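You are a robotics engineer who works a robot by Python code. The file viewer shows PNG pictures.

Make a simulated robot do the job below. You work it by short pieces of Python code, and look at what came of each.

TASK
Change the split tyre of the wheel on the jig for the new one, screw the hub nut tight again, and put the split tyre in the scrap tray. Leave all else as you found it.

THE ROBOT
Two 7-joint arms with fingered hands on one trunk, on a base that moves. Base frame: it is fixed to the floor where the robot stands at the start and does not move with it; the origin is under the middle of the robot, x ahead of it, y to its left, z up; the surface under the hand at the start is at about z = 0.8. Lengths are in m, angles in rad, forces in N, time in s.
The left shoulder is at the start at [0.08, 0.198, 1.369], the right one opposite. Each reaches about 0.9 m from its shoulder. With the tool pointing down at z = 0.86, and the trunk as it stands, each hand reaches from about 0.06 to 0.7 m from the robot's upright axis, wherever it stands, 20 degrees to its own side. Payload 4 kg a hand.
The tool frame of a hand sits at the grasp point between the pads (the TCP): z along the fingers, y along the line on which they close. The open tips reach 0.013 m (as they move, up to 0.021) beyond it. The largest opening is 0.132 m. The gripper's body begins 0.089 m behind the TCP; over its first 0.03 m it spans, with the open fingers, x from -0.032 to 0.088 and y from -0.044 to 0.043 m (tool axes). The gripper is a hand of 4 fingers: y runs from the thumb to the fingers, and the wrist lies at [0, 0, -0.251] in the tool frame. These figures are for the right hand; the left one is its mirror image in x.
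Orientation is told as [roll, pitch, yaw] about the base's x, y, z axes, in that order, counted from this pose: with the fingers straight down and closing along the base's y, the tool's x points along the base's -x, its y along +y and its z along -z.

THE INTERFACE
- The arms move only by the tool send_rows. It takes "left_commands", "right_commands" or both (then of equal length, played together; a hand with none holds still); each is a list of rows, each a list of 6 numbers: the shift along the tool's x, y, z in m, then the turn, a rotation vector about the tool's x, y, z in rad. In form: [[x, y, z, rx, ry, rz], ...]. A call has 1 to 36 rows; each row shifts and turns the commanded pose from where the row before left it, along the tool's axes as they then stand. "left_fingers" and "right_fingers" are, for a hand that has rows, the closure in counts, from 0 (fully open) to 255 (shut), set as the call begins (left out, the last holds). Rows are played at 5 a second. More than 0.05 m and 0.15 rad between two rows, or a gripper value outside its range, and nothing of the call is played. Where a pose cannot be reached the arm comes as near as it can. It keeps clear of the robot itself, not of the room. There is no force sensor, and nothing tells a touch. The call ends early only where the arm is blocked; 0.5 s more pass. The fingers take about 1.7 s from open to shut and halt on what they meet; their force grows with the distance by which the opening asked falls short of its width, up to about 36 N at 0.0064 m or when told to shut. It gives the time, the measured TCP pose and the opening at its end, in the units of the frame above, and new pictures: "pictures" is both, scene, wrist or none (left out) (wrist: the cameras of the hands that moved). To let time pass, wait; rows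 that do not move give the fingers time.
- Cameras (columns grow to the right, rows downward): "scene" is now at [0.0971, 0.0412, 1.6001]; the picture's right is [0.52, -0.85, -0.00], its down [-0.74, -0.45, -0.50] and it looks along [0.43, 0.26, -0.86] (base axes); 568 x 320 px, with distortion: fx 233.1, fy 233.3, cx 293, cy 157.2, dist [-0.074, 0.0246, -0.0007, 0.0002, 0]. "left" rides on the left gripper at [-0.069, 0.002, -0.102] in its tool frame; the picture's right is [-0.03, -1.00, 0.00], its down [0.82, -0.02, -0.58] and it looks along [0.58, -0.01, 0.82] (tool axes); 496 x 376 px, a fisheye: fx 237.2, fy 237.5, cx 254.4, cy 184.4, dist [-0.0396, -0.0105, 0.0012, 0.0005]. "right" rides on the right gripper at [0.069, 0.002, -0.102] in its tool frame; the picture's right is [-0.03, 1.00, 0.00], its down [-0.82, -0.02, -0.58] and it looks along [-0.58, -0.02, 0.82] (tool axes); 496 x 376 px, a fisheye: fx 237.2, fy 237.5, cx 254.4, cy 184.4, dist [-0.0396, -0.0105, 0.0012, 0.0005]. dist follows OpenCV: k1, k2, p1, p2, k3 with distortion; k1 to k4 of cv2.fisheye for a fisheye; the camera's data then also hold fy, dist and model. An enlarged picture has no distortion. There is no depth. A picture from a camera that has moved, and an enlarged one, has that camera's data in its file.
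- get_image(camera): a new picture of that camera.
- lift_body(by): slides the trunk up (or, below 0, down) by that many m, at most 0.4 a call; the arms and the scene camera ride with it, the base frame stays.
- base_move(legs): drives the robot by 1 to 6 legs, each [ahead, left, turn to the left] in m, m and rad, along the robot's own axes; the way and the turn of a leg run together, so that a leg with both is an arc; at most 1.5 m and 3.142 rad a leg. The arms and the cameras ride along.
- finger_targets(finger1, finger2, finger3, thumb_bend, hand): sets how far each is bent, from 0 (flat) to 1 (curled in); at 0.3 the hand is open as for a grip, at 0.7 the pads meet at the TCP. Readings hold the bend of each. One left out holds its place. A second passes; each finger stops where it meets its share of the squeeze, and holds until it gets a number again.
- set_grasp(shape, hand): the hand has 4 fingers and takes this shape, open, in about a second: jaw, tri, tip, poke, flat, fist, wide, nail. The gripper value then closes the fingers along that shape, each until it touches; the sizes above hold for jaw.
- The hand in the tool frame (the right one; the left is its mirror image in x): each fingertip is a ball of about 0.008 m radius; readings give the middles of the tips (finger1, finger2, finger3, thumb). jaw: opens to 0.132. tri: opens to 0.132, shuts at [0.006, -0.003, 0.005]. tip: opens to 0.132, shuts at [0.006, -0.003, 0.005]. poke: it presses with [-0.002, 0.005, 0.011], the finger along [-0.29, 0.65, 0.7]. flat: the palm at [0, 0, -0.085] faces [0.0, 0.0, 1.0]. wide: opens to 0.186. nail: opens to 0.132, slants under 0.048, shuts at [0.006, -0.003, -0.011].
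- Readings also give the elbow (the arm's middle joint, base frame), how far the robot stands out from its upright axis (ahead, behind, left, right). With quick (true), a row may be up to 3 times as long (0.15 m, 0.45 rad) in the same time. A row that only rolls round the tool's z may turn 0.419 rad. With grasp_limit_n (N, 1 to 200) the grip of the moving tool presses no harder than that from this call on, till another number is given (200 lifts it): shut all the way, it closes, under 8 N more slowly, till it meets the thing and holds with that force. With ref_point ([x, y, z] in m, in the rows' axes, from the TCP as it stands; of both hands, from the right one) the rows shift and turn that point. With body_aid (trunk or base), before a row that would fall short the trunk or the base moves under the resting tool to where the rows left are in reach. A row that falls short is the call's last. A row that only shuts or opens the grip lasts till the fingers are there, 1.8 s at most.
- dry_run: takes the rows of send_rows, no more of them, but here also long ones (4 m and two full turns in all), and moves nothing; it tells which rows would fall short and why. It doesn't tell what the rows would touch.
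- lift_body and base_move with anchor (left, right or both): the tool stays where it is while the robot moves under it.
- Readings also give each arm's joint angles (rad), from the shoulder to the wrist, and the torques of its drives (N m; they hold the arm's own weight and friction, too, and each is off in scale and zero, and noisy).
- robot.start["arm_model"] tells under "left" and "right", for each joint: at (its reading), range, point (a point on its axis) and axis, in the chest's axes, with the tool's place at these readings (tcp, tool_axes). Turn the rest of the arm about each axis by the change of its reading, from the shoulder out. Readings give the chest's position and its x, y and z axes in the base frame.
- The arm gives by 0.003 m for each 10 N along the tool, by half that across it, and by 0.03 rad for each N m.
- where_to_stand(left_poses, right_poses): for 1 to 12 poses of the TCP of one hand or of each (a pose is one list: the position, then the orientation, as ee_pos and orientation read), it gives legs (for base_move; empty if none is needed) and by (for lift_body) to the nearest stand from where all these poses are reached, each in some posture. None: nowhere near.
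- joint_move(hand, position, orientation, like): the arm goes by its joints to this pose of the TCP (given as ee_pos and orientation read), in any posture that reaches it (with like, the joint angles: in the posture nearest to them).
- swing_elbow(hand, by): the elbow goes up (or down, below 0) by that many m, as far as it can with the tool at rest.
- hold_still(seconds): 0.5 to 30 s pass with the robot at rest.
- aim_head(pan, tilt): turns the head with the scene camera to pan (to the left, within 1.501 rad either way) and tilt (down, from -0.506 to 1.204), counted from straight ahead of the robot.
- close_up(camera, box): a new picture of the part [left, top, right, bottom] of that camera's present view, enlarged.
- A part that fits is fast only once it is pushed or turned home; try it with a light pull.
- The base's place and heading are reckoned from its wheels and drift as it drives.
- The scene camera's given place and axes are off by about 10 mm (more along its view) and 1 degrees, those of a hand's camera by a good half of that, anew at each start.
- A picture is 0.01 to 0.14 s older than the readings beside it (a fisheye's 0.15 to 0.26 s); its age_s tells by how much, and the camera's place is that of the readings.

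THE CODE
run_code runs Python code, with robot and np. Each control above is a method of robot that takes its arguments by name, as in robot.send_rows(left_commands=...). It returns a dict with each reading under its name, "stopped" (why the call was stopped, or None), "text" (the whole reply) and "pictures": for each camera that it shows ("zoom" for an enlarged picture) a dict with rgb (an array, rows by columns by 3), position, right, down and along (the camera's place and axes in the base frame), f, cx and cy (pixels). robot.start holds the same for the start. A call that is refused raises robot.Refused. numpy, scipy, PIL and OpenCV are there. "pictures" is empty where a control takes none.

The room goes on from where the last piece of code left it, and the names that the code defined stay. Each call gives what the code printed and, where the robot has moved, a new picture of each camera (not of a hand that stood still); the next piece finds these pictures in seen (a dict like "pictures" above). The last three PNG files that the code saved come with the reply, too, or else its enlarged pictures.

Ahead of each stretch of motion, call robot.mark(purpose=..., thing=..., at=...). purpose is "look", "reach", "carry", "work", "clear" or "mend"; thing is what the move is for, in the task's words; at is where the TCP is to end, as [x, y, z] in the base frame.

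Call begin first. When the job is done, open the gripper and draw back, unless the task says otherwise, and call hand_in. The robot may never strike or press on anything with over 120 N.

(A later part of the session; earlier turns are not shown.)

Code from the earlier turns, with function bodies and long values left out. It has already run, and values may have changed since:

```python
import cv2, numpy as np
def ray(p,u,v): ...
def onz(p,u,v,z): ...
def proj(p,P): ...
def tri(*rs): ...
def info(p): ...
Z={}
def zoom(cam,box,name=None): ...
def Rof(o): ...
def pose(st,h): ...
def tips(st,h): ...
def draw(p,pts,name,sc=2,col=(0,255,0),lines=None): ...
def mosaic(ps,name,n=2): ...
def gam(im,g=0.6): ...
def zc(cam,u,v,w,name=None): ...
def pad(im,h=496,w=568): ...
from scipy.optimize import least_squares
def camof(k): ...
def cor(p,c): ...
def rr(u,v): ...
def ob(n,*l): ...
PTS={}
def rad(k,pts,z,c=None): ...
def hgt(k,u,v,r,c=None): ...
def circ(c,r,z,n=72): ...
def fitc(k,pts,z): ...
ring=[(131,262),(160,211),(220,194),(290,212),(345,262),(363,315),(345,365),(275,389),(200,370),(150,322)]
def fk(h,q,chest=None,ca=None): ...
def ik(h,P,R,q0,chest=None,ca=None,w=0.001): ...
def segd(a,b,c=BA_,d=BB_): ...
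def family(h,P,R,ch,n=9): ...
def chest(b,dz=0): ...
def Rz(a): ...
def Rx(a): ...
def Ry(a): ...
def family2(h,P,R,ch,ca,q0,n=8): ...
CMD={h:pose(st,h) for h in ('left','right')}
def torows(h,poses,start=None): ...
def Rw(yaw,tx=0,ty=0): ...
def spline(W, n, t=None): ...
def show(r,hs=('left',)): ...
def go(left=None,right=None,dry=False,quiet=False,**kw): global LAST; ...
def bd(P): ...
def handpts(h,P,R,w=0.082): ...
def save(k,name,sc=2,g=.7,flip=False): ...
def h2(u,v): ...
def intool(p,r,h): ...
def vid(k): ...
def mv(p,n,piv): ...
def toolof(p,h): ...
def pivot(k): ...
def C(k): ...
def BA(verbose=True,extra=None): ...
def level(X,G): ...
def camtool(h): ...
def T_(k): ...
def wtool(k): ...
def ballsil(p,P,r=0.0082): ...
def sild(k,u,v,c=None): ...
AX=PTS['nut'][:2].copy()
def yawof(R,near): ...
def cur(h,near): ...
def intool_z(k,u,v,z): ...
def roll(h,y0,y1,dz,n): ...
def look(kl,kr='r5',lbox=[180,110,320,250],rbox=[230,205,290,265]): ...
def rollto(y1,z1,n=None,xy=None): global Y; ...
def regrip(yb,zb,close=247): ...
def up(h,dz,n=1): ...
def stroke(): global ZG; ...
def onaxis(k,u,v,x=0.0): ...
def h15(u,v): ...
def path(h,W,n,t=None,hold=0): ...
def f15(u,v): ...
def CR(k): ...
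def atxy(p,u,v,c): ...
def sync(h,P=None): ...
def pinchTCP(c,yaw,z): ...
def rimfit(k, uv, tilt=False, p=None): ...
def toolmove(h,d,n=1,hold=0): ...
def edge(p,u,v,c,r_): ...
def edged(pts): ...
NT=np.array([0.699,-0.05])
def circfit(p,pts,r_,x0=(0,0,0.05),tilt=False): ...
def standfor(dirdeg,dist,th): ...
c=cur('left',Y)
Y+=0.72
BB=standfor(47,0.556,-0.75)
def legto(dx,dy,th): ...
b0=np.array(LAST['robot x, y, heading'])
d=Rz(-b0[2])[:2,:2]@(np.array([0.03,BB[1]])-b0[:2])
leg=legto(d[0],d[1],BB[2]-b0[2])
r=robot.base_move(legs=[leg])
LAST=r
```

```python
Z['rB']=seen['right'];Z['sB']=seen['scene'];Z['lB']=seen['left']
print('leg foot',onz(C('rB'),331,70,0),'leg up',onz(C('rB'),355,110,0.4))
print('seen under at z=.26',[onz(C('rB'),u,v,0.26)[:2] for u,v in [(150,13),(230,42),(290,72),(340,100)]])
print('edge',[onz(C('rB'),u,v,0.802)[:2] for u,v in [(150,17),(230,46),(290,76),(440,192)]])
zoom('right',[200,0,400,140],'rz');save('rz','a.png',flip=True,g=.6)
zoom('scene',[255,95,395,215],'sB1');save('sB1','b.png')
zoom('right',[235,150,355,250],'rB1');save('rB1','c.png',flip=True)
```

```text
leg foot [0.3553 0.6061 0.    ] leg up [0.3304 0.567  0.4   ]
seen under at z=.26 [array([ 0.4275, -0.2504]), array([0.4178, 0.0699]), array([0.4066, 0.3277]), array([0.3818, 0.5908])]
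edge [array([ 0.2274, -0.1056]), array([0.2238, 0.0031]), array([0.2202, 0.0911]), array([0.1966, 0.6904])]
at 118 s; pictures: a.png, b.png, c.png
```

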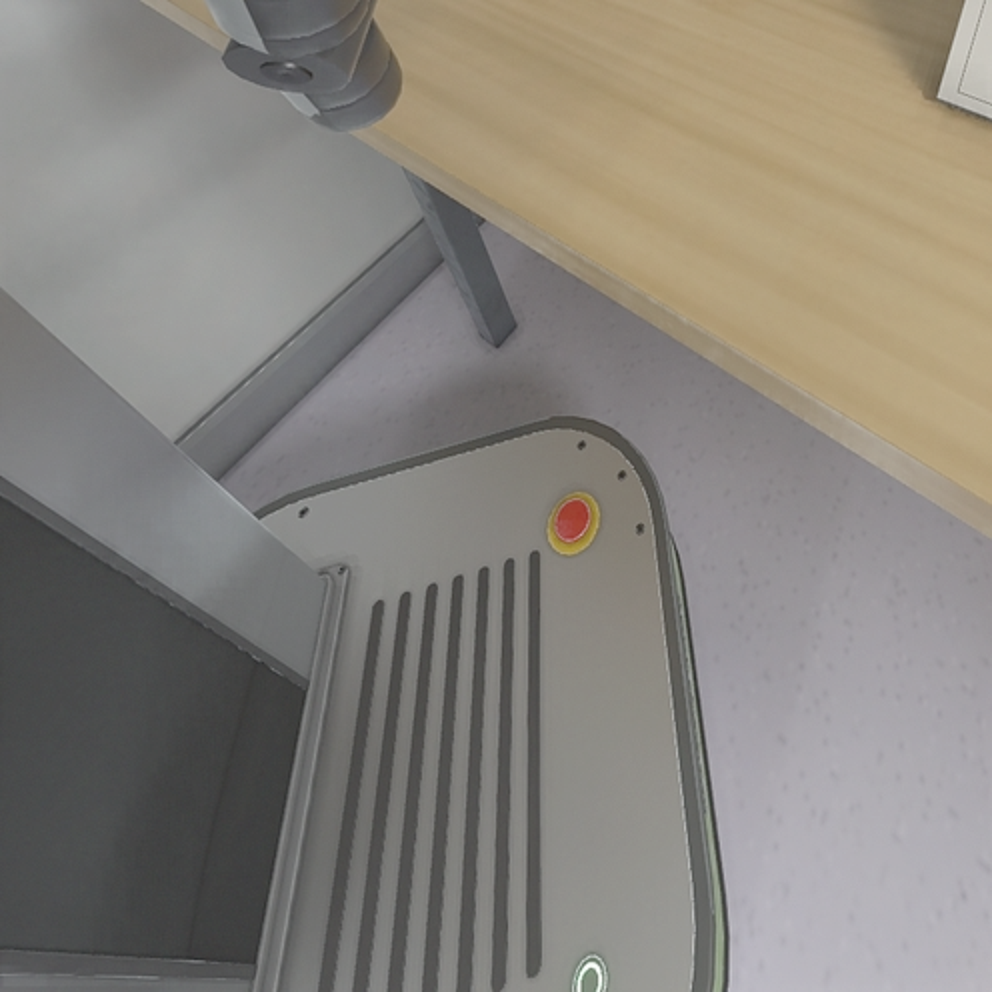

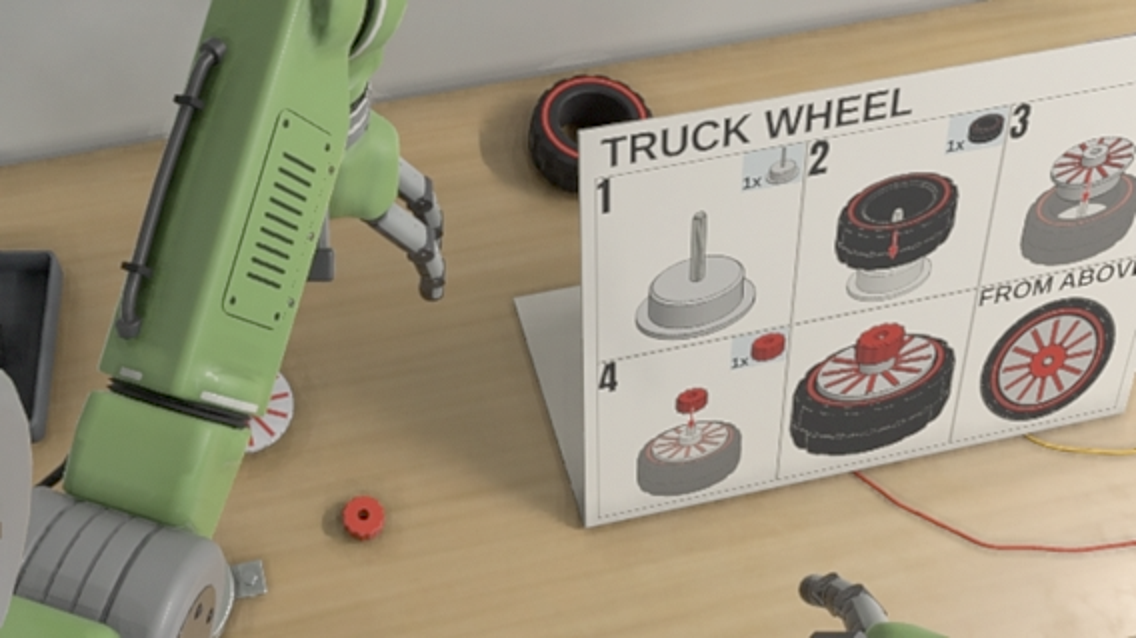

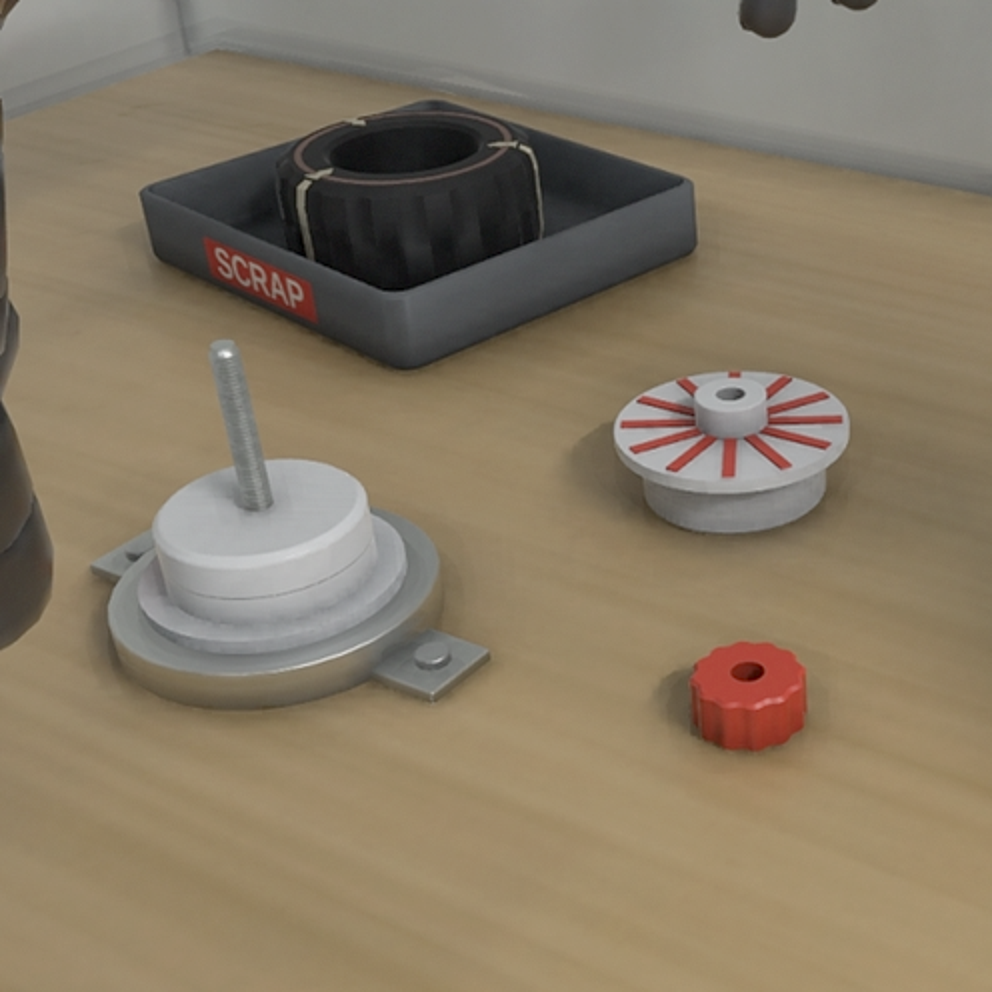

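```python
PTS['stud']=np.r_[AX,0.8845]
def drift(obs):
    # true = Rz(a)*odo + t
    def f(x):
        out=[]
        for k,n,uv in obs:
            P=Rz(-x[2])@(PTS[n]-[x[0],x[1],0]);out+=list((proj(C(k),P)[0]-uv)/Z[k]['f']*np.linalg.norm(P-Z[k]['position']))
        return np.array(out)
    s=least_squares(f,[0,0,0]);return s.x,np.round(s.fun*1000,1)
o1=[('sB1','boardLL',h2(588,527)),('sB1','boardTL',h2(579,130)),('sB1','baseFL',h2(513,298)),('sB1','plR1',h2(262,560)),('sB1','plR2',h2(266,592)),('sB1','boltR',h2(248,578)),('sB1','frame1',h2(595,178))]
o2=[('rB1','boltR',rr(432,653)),('rB1','plR1',rr(489,653)),('rB1','plR2',rr(433,696)),('rB1','stud',rr(223,345)),('rz','boardLL',rr(938,98))]
print(drift(o1),drift(o2),drift(o1+o2),sep='\n')
D=drift(o1+o2)[0]
def toodo(P,D): return Rz(-D[2])@(np.array(P)-[D[0],D[1],0])
ringB=[h2(*a) for a in [(545,122),(553,95),(580,78),(612,79),(640,95),(649,113),(556,143),(575,153)]]
print('new tyre seen',circfit(C('sB1'),ringB,0.0396,(0.7,-0.05,0.842)),fitc('sB1',ringB,0.842),'expected',toodo([*NT,0.842],D),fitc('r0',ring,0.842))
print('board TL',toodo(PTS['boardTL'],D))
```

```text
(array([-0.0013,  0.0043, -0.0051]), array([-0.9, -0.5,  0.1,  1.7, -0.3, -0.1, -0.9, -0.6,  1.2, -0. ,  1. ,
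       -0.2, -0.3,  0.2]))
(array([-0.0001,  0.0019, -0.0005]), array([ 0.3, -0.3, -0.3,  0.8, -0. , -0.2,  0.7,  1.2, -0.6, -0.5]))
(array([-0.001 ,  0.0037, -0.0042]), array([-1. , -0.3,  0.1,  1.9, -0.3,  0.1, -1.1, -0.5,  1. ,  0. ,  0.8,
       -0.2, -0.3,  0.4,  0.1, -0.4, -0.5,  0.7, -0.3, -0.4,  0.7,  1. ,
       -1.3, -0.1]))
new tyre seen (array([ 0.6592, -0.0341,  0.9015]), np.float64(0.0008146707130427449)) (array([ 0.7031, -0.0561]), np.float64(0.04284270522022167), np.float64(0.0008816297968497546)) expected [ 0.7003 -0.0508  0.842 ] (array([ 0.7026, -0.0507]), np.float64(0.04034412539057306), np.float64(0.0004408887403518004))
board TL [0.5297 0.0398 1.0647]
at 118 s; pictures: none, as the robot has not moved
```

```python
NT=np.array([0.703,-0.053]);BB=standfor(47,0.556,-0.75)
b0=np.array(LAST['robot x, y, heading']);d=Rz(-b0[2])[:2,:2]@(BB[:2]-b0[:2])
leg=legto(d[0],d[1],BB[2]-b0[2]);print(BB,leg)
r=robot.base_move(legs=[leg]);LAST=r
sync('left');sync('right');show(r,('left','right'));print(r['robot x, y, heading'])
Y=yawof(CMD['left'][1],-3.3);print(Y)
c=cur('left',Y)
LN=path('left',[c,[0.69,0.09,0.94,-3.2],[*NT,0.905,-3.17]],10,hold=1)
go(left=LN+spline([[*NT,0.905,-3.17],[*NT,0.829,-3.17]],5),dry=True)
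q=np.array(r['left_joint angles'])
for P,R in LN[::2]+[(np.r_[NT,0.83],LN[-1][1])]:
    q,e=ik('left',P,R,q,r['chest position'],r['chest axes']);print(np.round(q,2),round(e,4),round(edged(fk('left',q,r['chest position'],r['chest axes'])[2]),3),round(bd(handpts('left',P,R)),3))
```

```text
[ 0.1324  0.2641 -0.75  ] [0.07171045276674021, 0.06977228512174548, -0.018000000000000016]
t 120.3 stopped None chest [0.1367, 0.2645, 1.3947]
left pos [0.6423 0.1817 0.9463] err [0. 0. 0.] roterr [0. 0. 0.] gap 0.1207
  q [0.253, -0.305, 0.838, 1.454, 2.049, 2.632, 0.787] tau [0.84, 4.94, 9.22, 4.75, 0.01, 0.11, -0.12] bend [0.33, 0.33, 0.33, 0.34]
right pos [0.3049 0.0199 0.9997] err [0. 0. 0.] roterr [0. 0. 0.] gap 0.1318
  q [-0.267, -0.689, 0.663, 2.19, 2.423, 2.58, -0.377] tau [0.73, 0.15, 8.58, 5.08, 0.22, -0.01, -0.08] bend [0.3, 0.3, 0.3, 0.3]
[0.1353, 0.2645, -0.753]
-3.335186807180836
left_commands 16 max step 0.02663040105076165 0.043708310163216545
every row is in reach
left fingertips at the last pose, as now bent (base frame): [[0.683, -0.122, 0.824], [0.719, -0.123, 0.825], [0.722, 0.015, 0.825], [0.686, 0.016, 0.825]]
[ 0.22 -0.2   0.78  1.39  2.07  2.61  0.88] 0.0 0.194 0.112
[0.16 0.   0.65 1.29 2.13 2.54 1.07] 0.0 0.17 0.087
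[0.09 0.17 0.54 1.2  2.2  2.44 1.24] 0.0 0.145 0.074
[0.03 0.33 0.41 1.08 2.3  2.3  1.42] 0.0 0.122 0.079
[-0.04  0.53  0.27  0.92  2.41  2.12  1.6 ] 0.0 0.104 0.084
[-0.07  0.64  0.18  0.82  2.47  2.01  1.7 ] 0.0 0.099 0.087
[-0.07  0.81 -0.04  0.58  2.66  1.61  1.89] 0.0 0.084 0.124
at 120 s; pictures: scene, right, left
```

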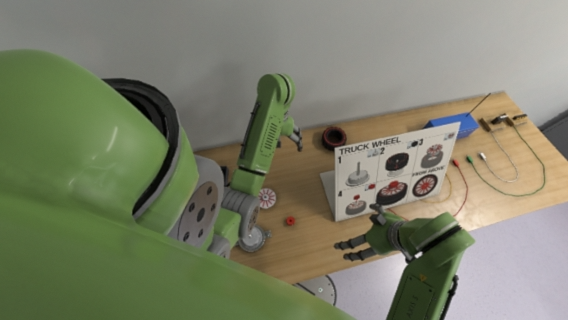

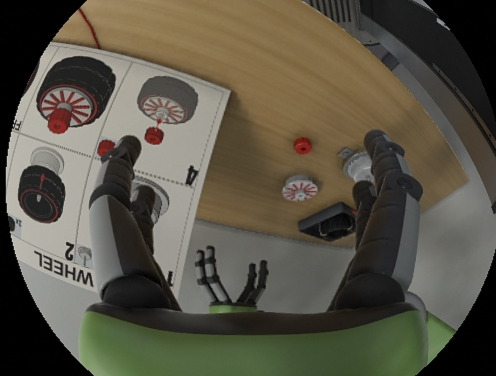

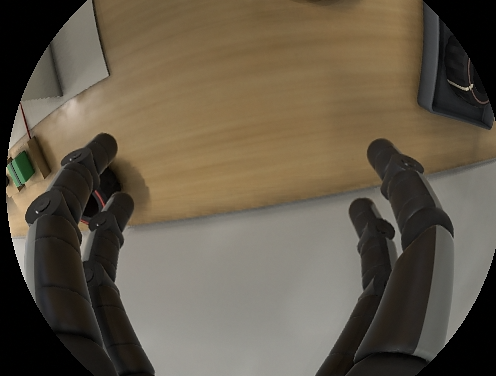

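```python
Z['lB2']=seen['left']
print('wall',[onz(C('lB2'),u,v,0.802)[:2] for u,v in [(20,238),(150,223),(250,210),(340,193)]])
zoom('scene',[310,112,370,162],'sB2');save('sB2','b.png')
r=go(left=LN);Y=-3.17
print(r['stands out'])
zoom('left',[130,30,360,260],'l30');save('l30','a.png')
zoom('scene',[250,60,400,200],'sB3');save('sB3','c.png')
```

```text
wall [array([ 0.8163, -0.5361]), array([0.7852, 0.0132]), array([0.7816, 0.1634]), array([0.7748, 0.2819])]
t 122.9 stopped None chest [0.1331, 0.264, 1.3941]
left pos [ 0.6992 -0.0553  0.9074] err [-0.0038 -0.0023  0.0024] roterr [ 0.0009 -0.004  -0.0032] gap 0.1207
  q [-0.075, 0.641, 0.154, 0.864, 2.457, 2.033, 1.688] tau [0.73, 11.33, 10.21, 5.0, 0.1, -0.09, -0.01] bend [0.33, 0.33, 0.33, 0.34]
[0.707, 0.275, 0.275, 0.293]
at 123 s; pictures: scene, right, left, b.png, a.png, c.png
```

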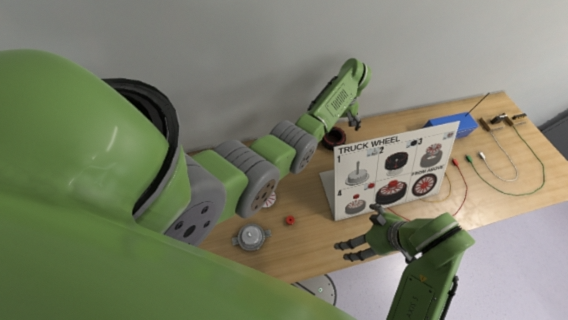

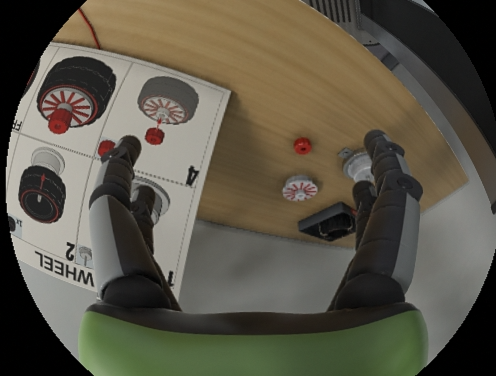

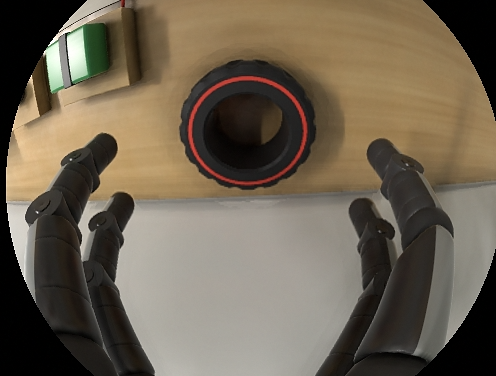

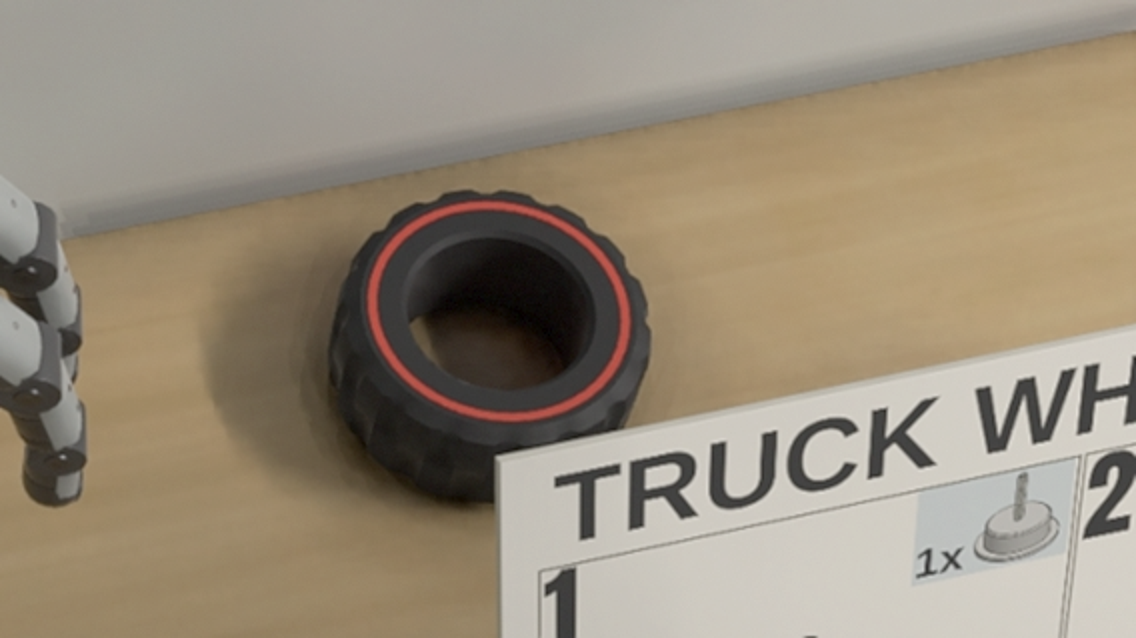

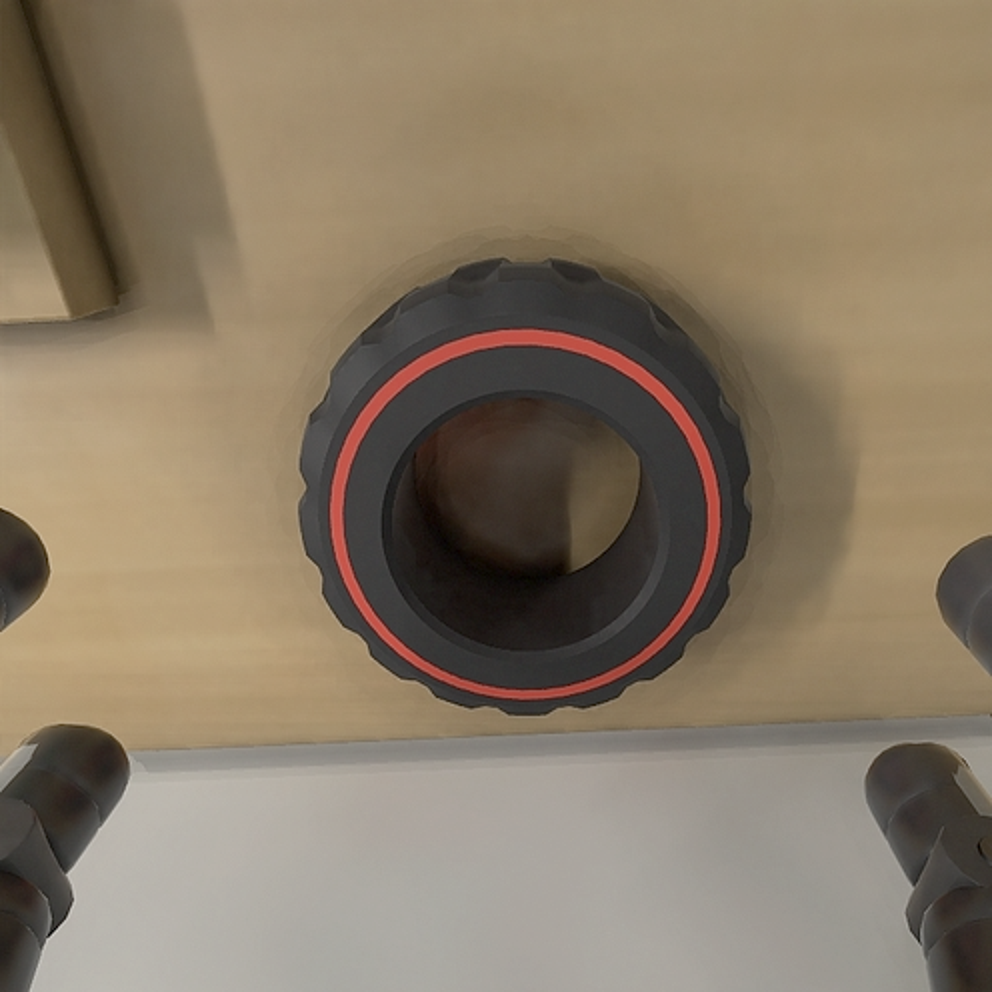

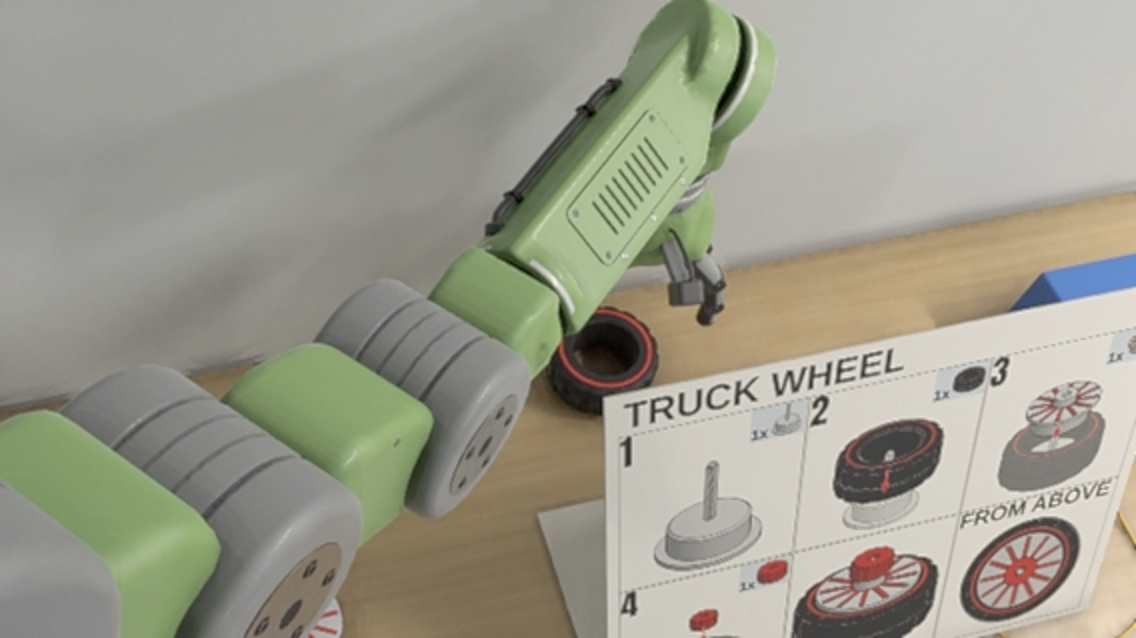

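```python
def redring(k,lo=(150,0,0),roi=None):
    im=Z[k]['rgb'].astype(int);m=(im[...,0]>1.9*im[...,1])&(im[...,0]>1.9*im[...,2])&(im[...,0]>90)
    if roi is not None: m&=roi
    v,u=np.nonzero(m);return np.c_[u,v]
px=redring('l30');print(len(px))
x,e=circfit(T_('l30'),px[::8],0.0396);print(x,e,circfit(T_('l30'),px[::8],0.0396,tilt=True))
P,R=pose(LAST,'left');print(P+R@x)
L=toolmove('left',[x[0],x[1],x[2]+0.0105],9,hold=1)
go(left=L,dry=True)
q=np.array(LAST['left_joint angles'])
for P,R in L[::3]:
    q,e=ik('left',P+[-0.002,-0.002,0.002],R,q,LAST['chest position'],LAST['chest axes']);print(np.round(q,2),round(e,4),round(edged(fk('left',q,LAST['chest position'],LAST['chest axes'])[2]),3))
```

```text
3585
[ 0.0005 -0.0027  0.0618] 0.0007450029484265376 (array([ 0.0005, -0.0028,  0.0617, -0.0042,  0.0068]), np.float64(0.0007434951437051419))
[ 0.7    -0.0525  0.8456]
left_commands 10 max step 0.00804216122461664 0.0
every row is in reach
left fingertips at the last pose, as now bent (base frame): [[0.684, -0.119, 0.828], [0.72, -0.12, 0.829], [0.723, 0.018, 0.829], [0.687, 0.019, 0.829]]
[-0.07  0.68  0.12  0.82  2.49  1.98  1.72] 0.0 0.096
[-0.07  0.71  0.06  0.77  2.55  1.87  1.77] 0.0 0.089
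[-0.07  0.76 -0.01  0.69  2.61  1.74  1.83] 0.0 0.084
[-0.07  0.81 -0.06  0.62  2.65  1.64  1.87] 0.0 0.083
at 123 s; pictures: scene
```

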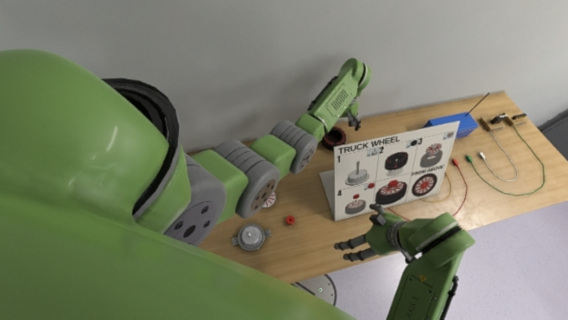

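```python
r=go(left=L)
zoom('left',[100,30,390,320],'l31');save('l31','a.png')
px=redring('l31');print(circfit(T_('l31'),px[::8],0.0396,(0,0,-0.01)))
zoom('scene',[280,90,380,180],'sB3');save('sB3','c.png')
```

```text
t 125.6 stopped None chest [0.1333, 0.2635, 1.3941]
left pos [ 0.7032 -0.05    0.834 ] err [-0.0004  0.0003  0.0013] roterr [-0.0011 -0.004  -0.0032] gap 0.1207
  q [-0.065, 0.78, -0.042, 0.654, 2.637, 1.662, 1.857] tau [0.81, 11.82, 10.03, 4.45, -0.03, 0.12, -0.08] bend [0.33, 0.33, 0.33, 0.34]
(array([-0.003 ,  0.0018, -0.0096]), np.float64(0.0006870645817988116))
at 126 s; pictures: scene, left, a.png, c.png
```

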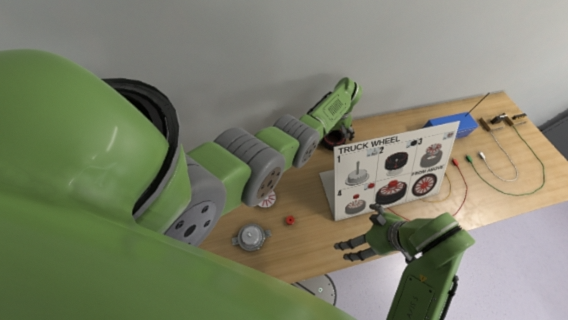

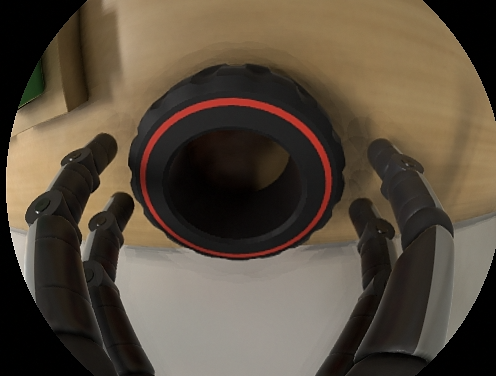

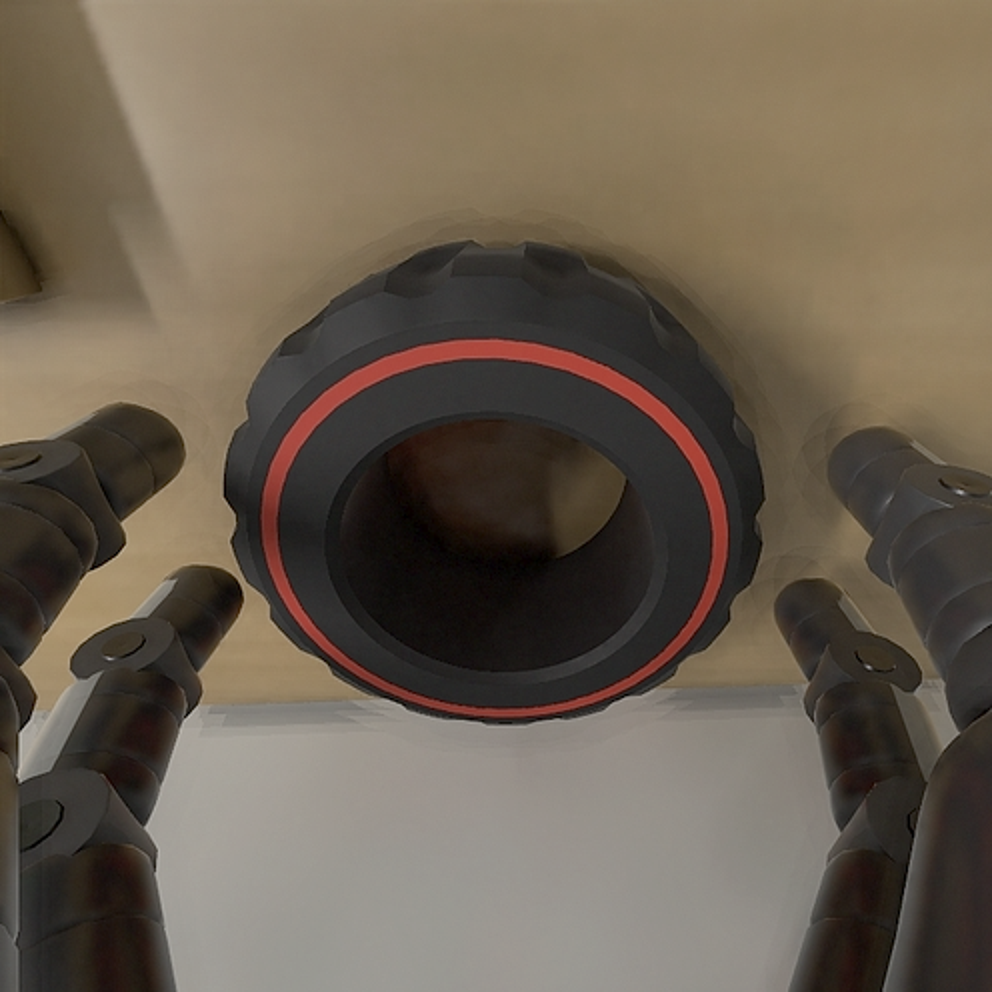

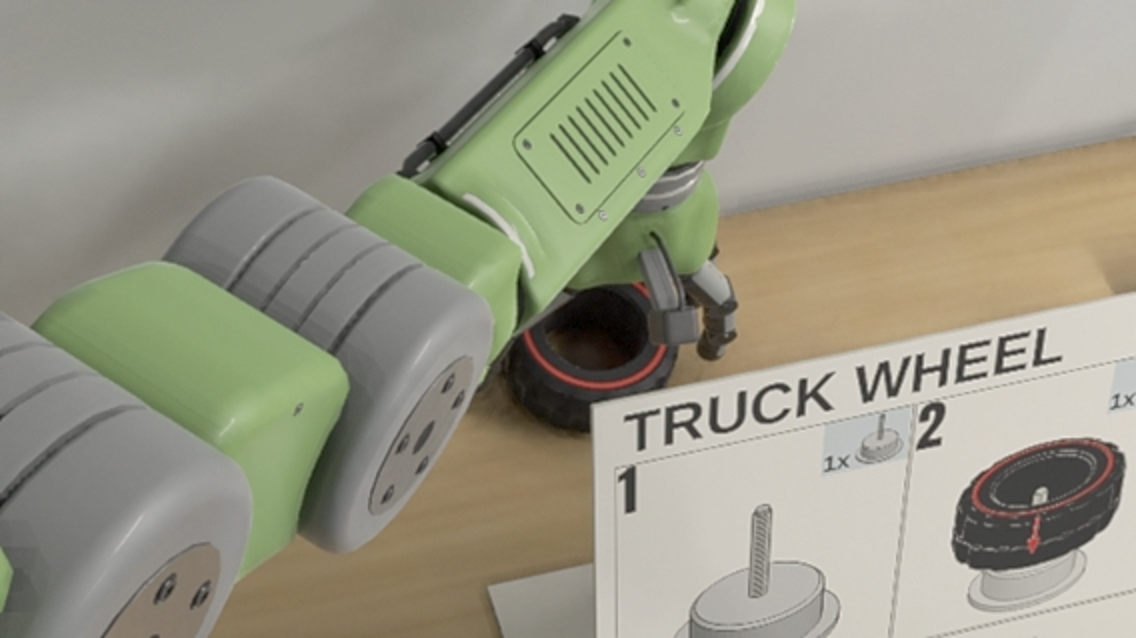

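```python
r=go(left=toolmove('left',[-0.0027,0.0016,0.0012],1,hold=5),left_fingers=255,grasp_limit_n=20);print(r['left_fingertips'])
assert 0.075<r['left_finger_gap']<0.1
robot.mark(purpose='carry',thing='new tyre',at=[float(AX[0]),float(AX[1]),0.85])
c=cur('left',Y)
L=path('left',[c,[c[0],c[1]+0.003,0.885,Y],[0.688,0.06,0.935,Y-0.05],[0.60,0.19,0.95,Y-0.15]],14,t=[0,4,9,14])
r=go(left=L);Y-=0.15;print(r['left_fingertips'],r['stands out'])
zoom('left',[100,30,390,320],'l32');save('l32','a.png')
px=redring('l32');print(circfit(T_('l32'),px[::8],0.0396,(0,0,-0.01),tilt=True))
```

```text
t 127.3 stopped None chest [0.1334, 0.2635, 1.3941]
left pos [ 0.7009 -0.051   0.8327] err [0.0001 0.0008 0.0012] roterr [ 0.0009 -0.004  -0.0032] gap 0.0915
  q [-0.07, 0.77, -0.038, 0.663, 2.635, 1.667, 1.861] tau [0.36, 12.22, 9.78, 4.48, 0.08, 0.01, -0.06] bend [0.42, 0.42, 0.42, 0.42]
[[-0.0181, 0.0542, 0.0058], [0.0181, 0.0544, 0.0041], [0.0183, -0.0547, 0.0051], [-0.0187, -0.0533, 0.0057]]
t 130.7 stopped None chest [0.1322, 0.2623, 1.3989]
left pos [0.6007 0.1889 0.95  ] err [ 0.0007 -0.0011 -0.    ] roterr [-0.0033 -0.0014  0.0018] gap 0.0847
  q [0.22, -0.443, 0.845, 1.599, 2.035, 2.655, 0.82] tau [0.04, 4.4, 8.55, 4.44, -0.02, 0.11, -0.08] bend [0.45, 0.44, 0.43, 0.45]
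[[-0.0178, 0.0501, 0.0048], [0.018, 0.0491, 0.0049], [0.0176, -0.0527, 0.0046], [-0.0198, -0.0509, 0.005]] [0.457, 0.275, 0.344, 0.292]
(array([-0.0604,  0.0349, -0.084 , -0.711 , -0.0113]), np.float64(5.166040690827194e-12))
at 131 s; pictures: scene, left, a.png
```

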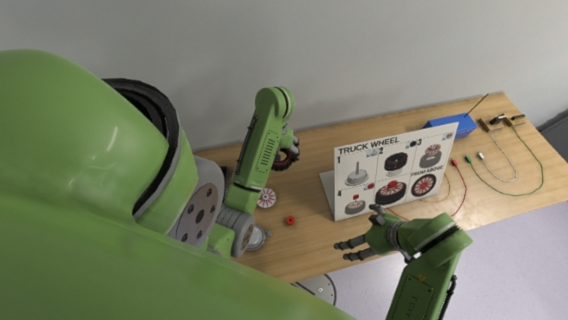

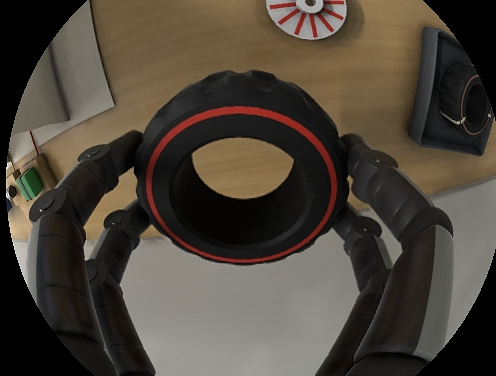

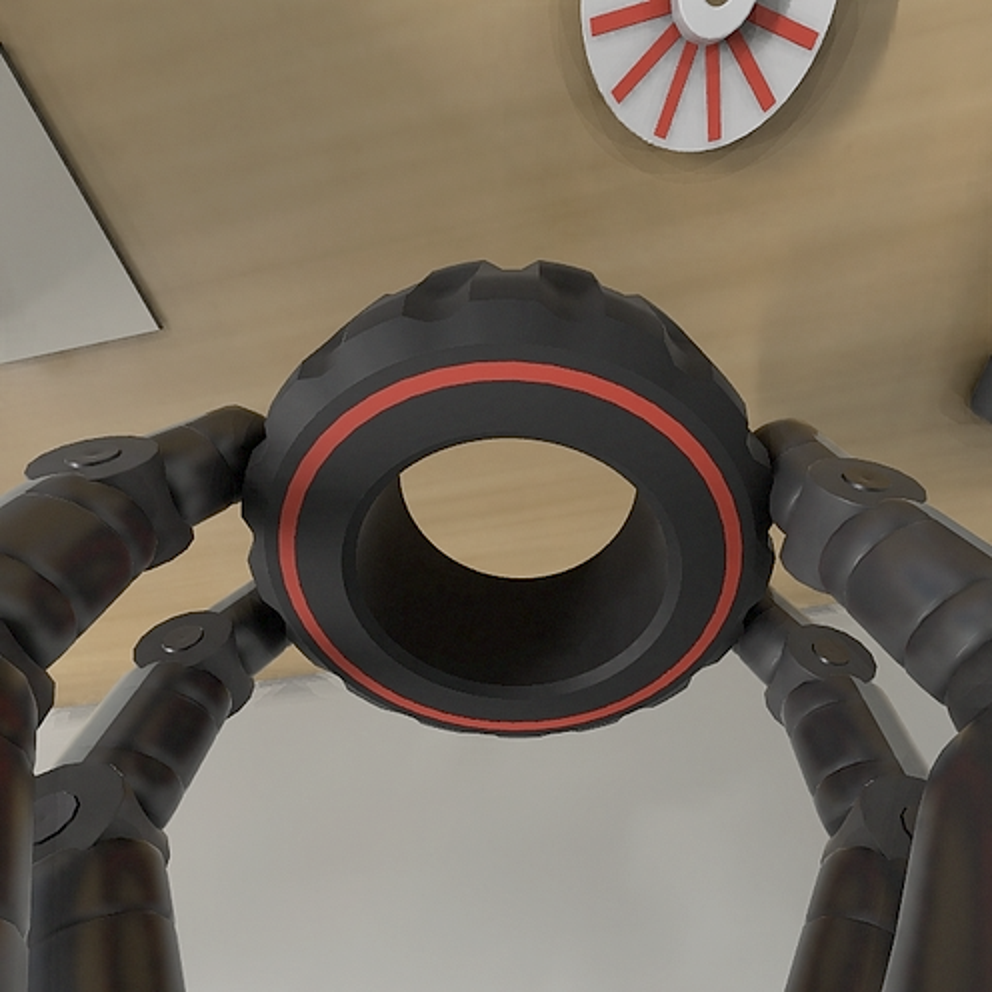

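```python
roi=np.zeros((496,496),bool);roi[120:]=True
px=redring('l32',roi=roi);print(circfit(T_('l32'),px[::8],0.0396,(0,0,-0.01),tilt=True))
BC=np.array([-0.10,0.195,-0.3])
b0=np.array(LAST['robot x, y, heading']);d=Rz(-b0[2])[:2,:2]@(BC[:2]-b0[:2])
leg=legto(d[0],d[1],BC[2]-b0[2]);print(leg)
r=robot.base_move(legs=[leg]);LAST=r
sync('left');sync('right');show(r,('left','right'));print(r['robot x, y, heading'])
Y=yawof(CMD['left'][1],-3.0);print(Y)
```

```text
(array([-0.0004, -0.001 , -0.011 ,  0.001 ,  0.0063]), np.float64(0.0006943655111286757))
[-0.1695225993906424, -0.17960893215665022, 0.453]
t 133.2 stopped None chest [-0.1125, 0.1901, 1.4002]
left pos [0.3405 0.331  0.9499] err [0. 0. 0.] roterr [0. 0. 0.] gap 0.0847
  q [0.216, -0.445, 0.846, 1.595, 2.028, 2.655, 0.822] tau [0.21, 4.23, 8.55, 4.61, 0.03, -0.06, 0.01] bend [0.45, 0.44, 0.43, 0.45]
right pos [0.1494 0.0455 1.0009] err [0. 0. 0.] roterr [0. 0. 0.] gap 0.1318
  q [-0.267, -0.679, 0.637, 2.194, 2.443, 2.553, -0.361] tau [0.03, 1.08, 6.86, 5.12, 0.19, 0.06, -0.06] bend [0.3, 0.3, 0.3, 0.3]
[-0.1096, 0.1897, -0.302]
-2.8619939999875004
at 133 s; pictures: scene, right, left
```

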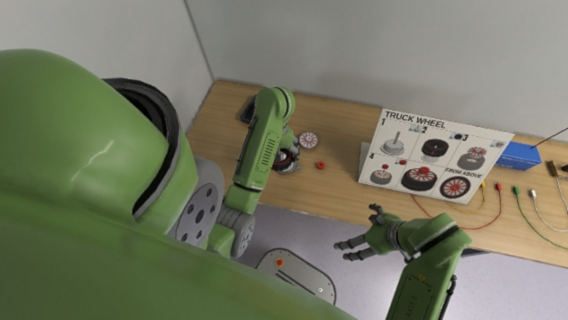

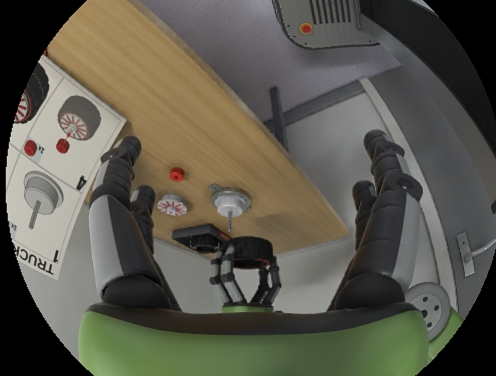

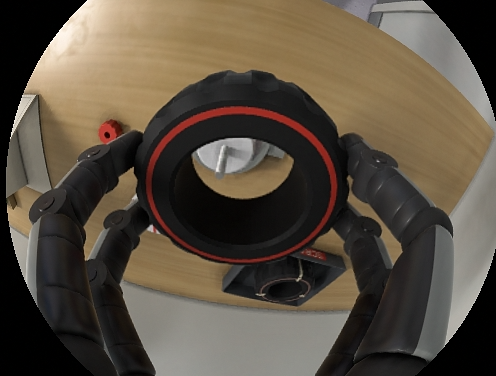

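```python
zoom('left',[180,110,310,220],'l33');save('l33','a.png')
zoom('right',[150,150,270,270],'rC');save('rC','b.png',flip=True)
zoom('scene',[265,120,335,185],'sC');save('sC','c.png')
```

```text
at 133 s; pictures: a.png, b.png, c.png
```

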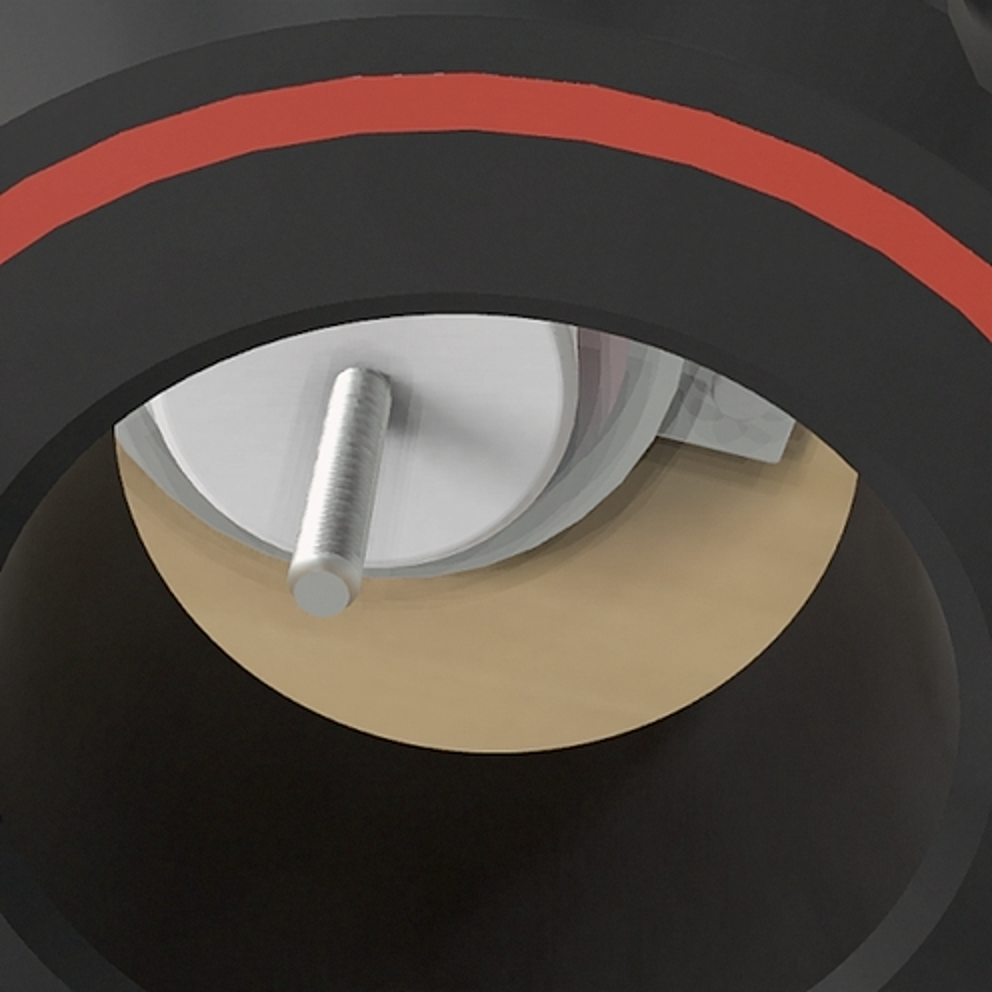

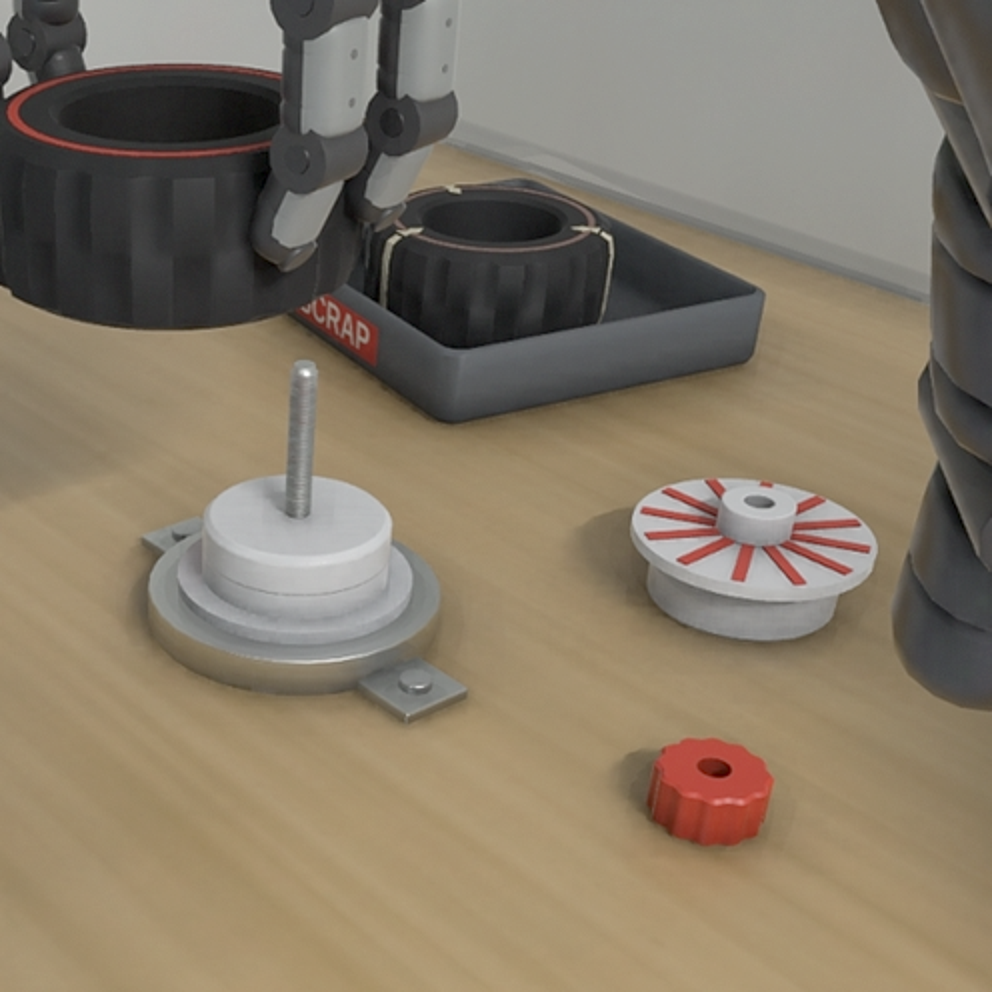

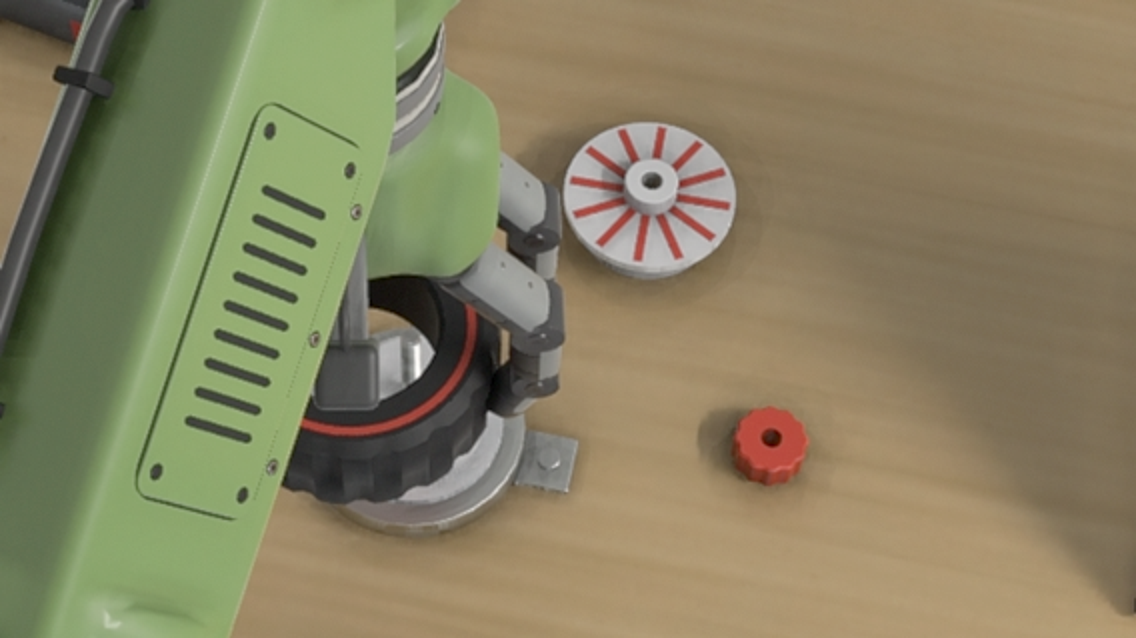

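```python
print('stud top',tri(ray(C('l33'),*h2(322,594)),ray(C('rC'),*rr(305,365))),onz(C('l33'),*h2(322,594),0.8845),onz(C('rC'),*rr(305,365),0.8845))
print('stud foot',tri(ray(C('l33'),*h2(364,390)),ray(C('rC'),*rr(298,511))))
print('rim',tri(ray(C('sC'),*h2(652,180)),ray(C('rC'),*rr(759,501))),onz(C('rC'),*rr(759,501),0.8335))
print('nut',tri(ray(C('sC'),*h2(771,437)),ray(C('rC'),*rr(714,767))),onz(C('rC'),*rr(714,767),0.817))
print('bolt',tri(ray(C('sC'),*h2(549,459)),ray(C('rC'),*rr(415,679))),PTS['boltR'])
p=CR('r_jig');print('old stud top',atxy(p,*rr(498,270),AX),'foot',atxy(p,*rr(507,590),AX),'bolt',atxy(p,*rr(624,937),PTS['boltR'][:2]),'flange',edge(p,*rr(511,823),AX,0.036),[np.linalg.norm(atxy(p,*rr(u,610),AX)[:2]-AX) for u in (317,699)])
```

```text
stud top (array([0.3832, 0.3236, 0.8831]), [0.0008419439205348325, 0.0008419439205348099]) [0.3812 0.3239 0.8845] [0.3823 0.3215 0.8845]
stud foot (array([0.3823, 0.3235, 0.8365]), [0.0014048842182060228, 0.001404884218205974])
rim (array([0.5085, 0.2556, 0.8333]), [8.366589485365012e-05, 8.366589485353942e-05]) [0.5083 0.2553 0.8335]
nut (array([0.414 , 0.1839, 0.8139]), [3.2642903017418176e-05, 3.2642903017423136e-05]) [0.4103 0.1812 0.817 ]
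bolt (array([0.3856, 0.2682, 0.8056]), [0.00025386614092517707, 0.00025386614092515495]) [0.3849 0.2733 0.8058]
old stud top [0.3837 0.3288 0.8867] foot [0.3837 0.3288 0.839 ] bolt [0.3857 0.2731 0.8096] flange [0.3749 0.2939 0.8189] [np.float64(0.027193965266241283), np.float64(0.02913379705679119)]
at 133 s; pictures: none, as the robot has not moved
```

```python
AX2=np.array([0.3823,0.3236])
robot.mark(purpose='carry',thing='new tyre',at=[float(AX2[0]),float(AX2[1]),0.848])
c=cur('left',Y);off=(Rw(Y)@[-0.0004,-0.001,0])[:2];T=AX2-off
L=path('left',[c,[T[0]-0.004,T[1],0.93,Y],[*T,0.905,Y],[*T,0.874,Y]],10,t=[0,3.5,6,10],hold=2)
r=go(left=L)
RB=[195,165,275,245]
look('l34',lbox=[130,80,350,300],rbox=RB)
```

```text
t 136.9 stopped None chest [-0.1104, 0.192, 1.3999]
left pos [0.3828 0.3245 0.8725] err [-0.0002  0.0018 -0.0015] roterr [-0.0025  0.0014  0.001 ] gap 0.0847
  q [0.209, -0.182, 0.496, 1.499, 2.314, 2.283, 1.11] tau [-0.18, 5.41, 8.38, 5.56, 0.16, -0.17, 0.0] bend [0.45, 0.44, 0.43, 0.45]
at 137 s; pictures: scene, left, a.png
```

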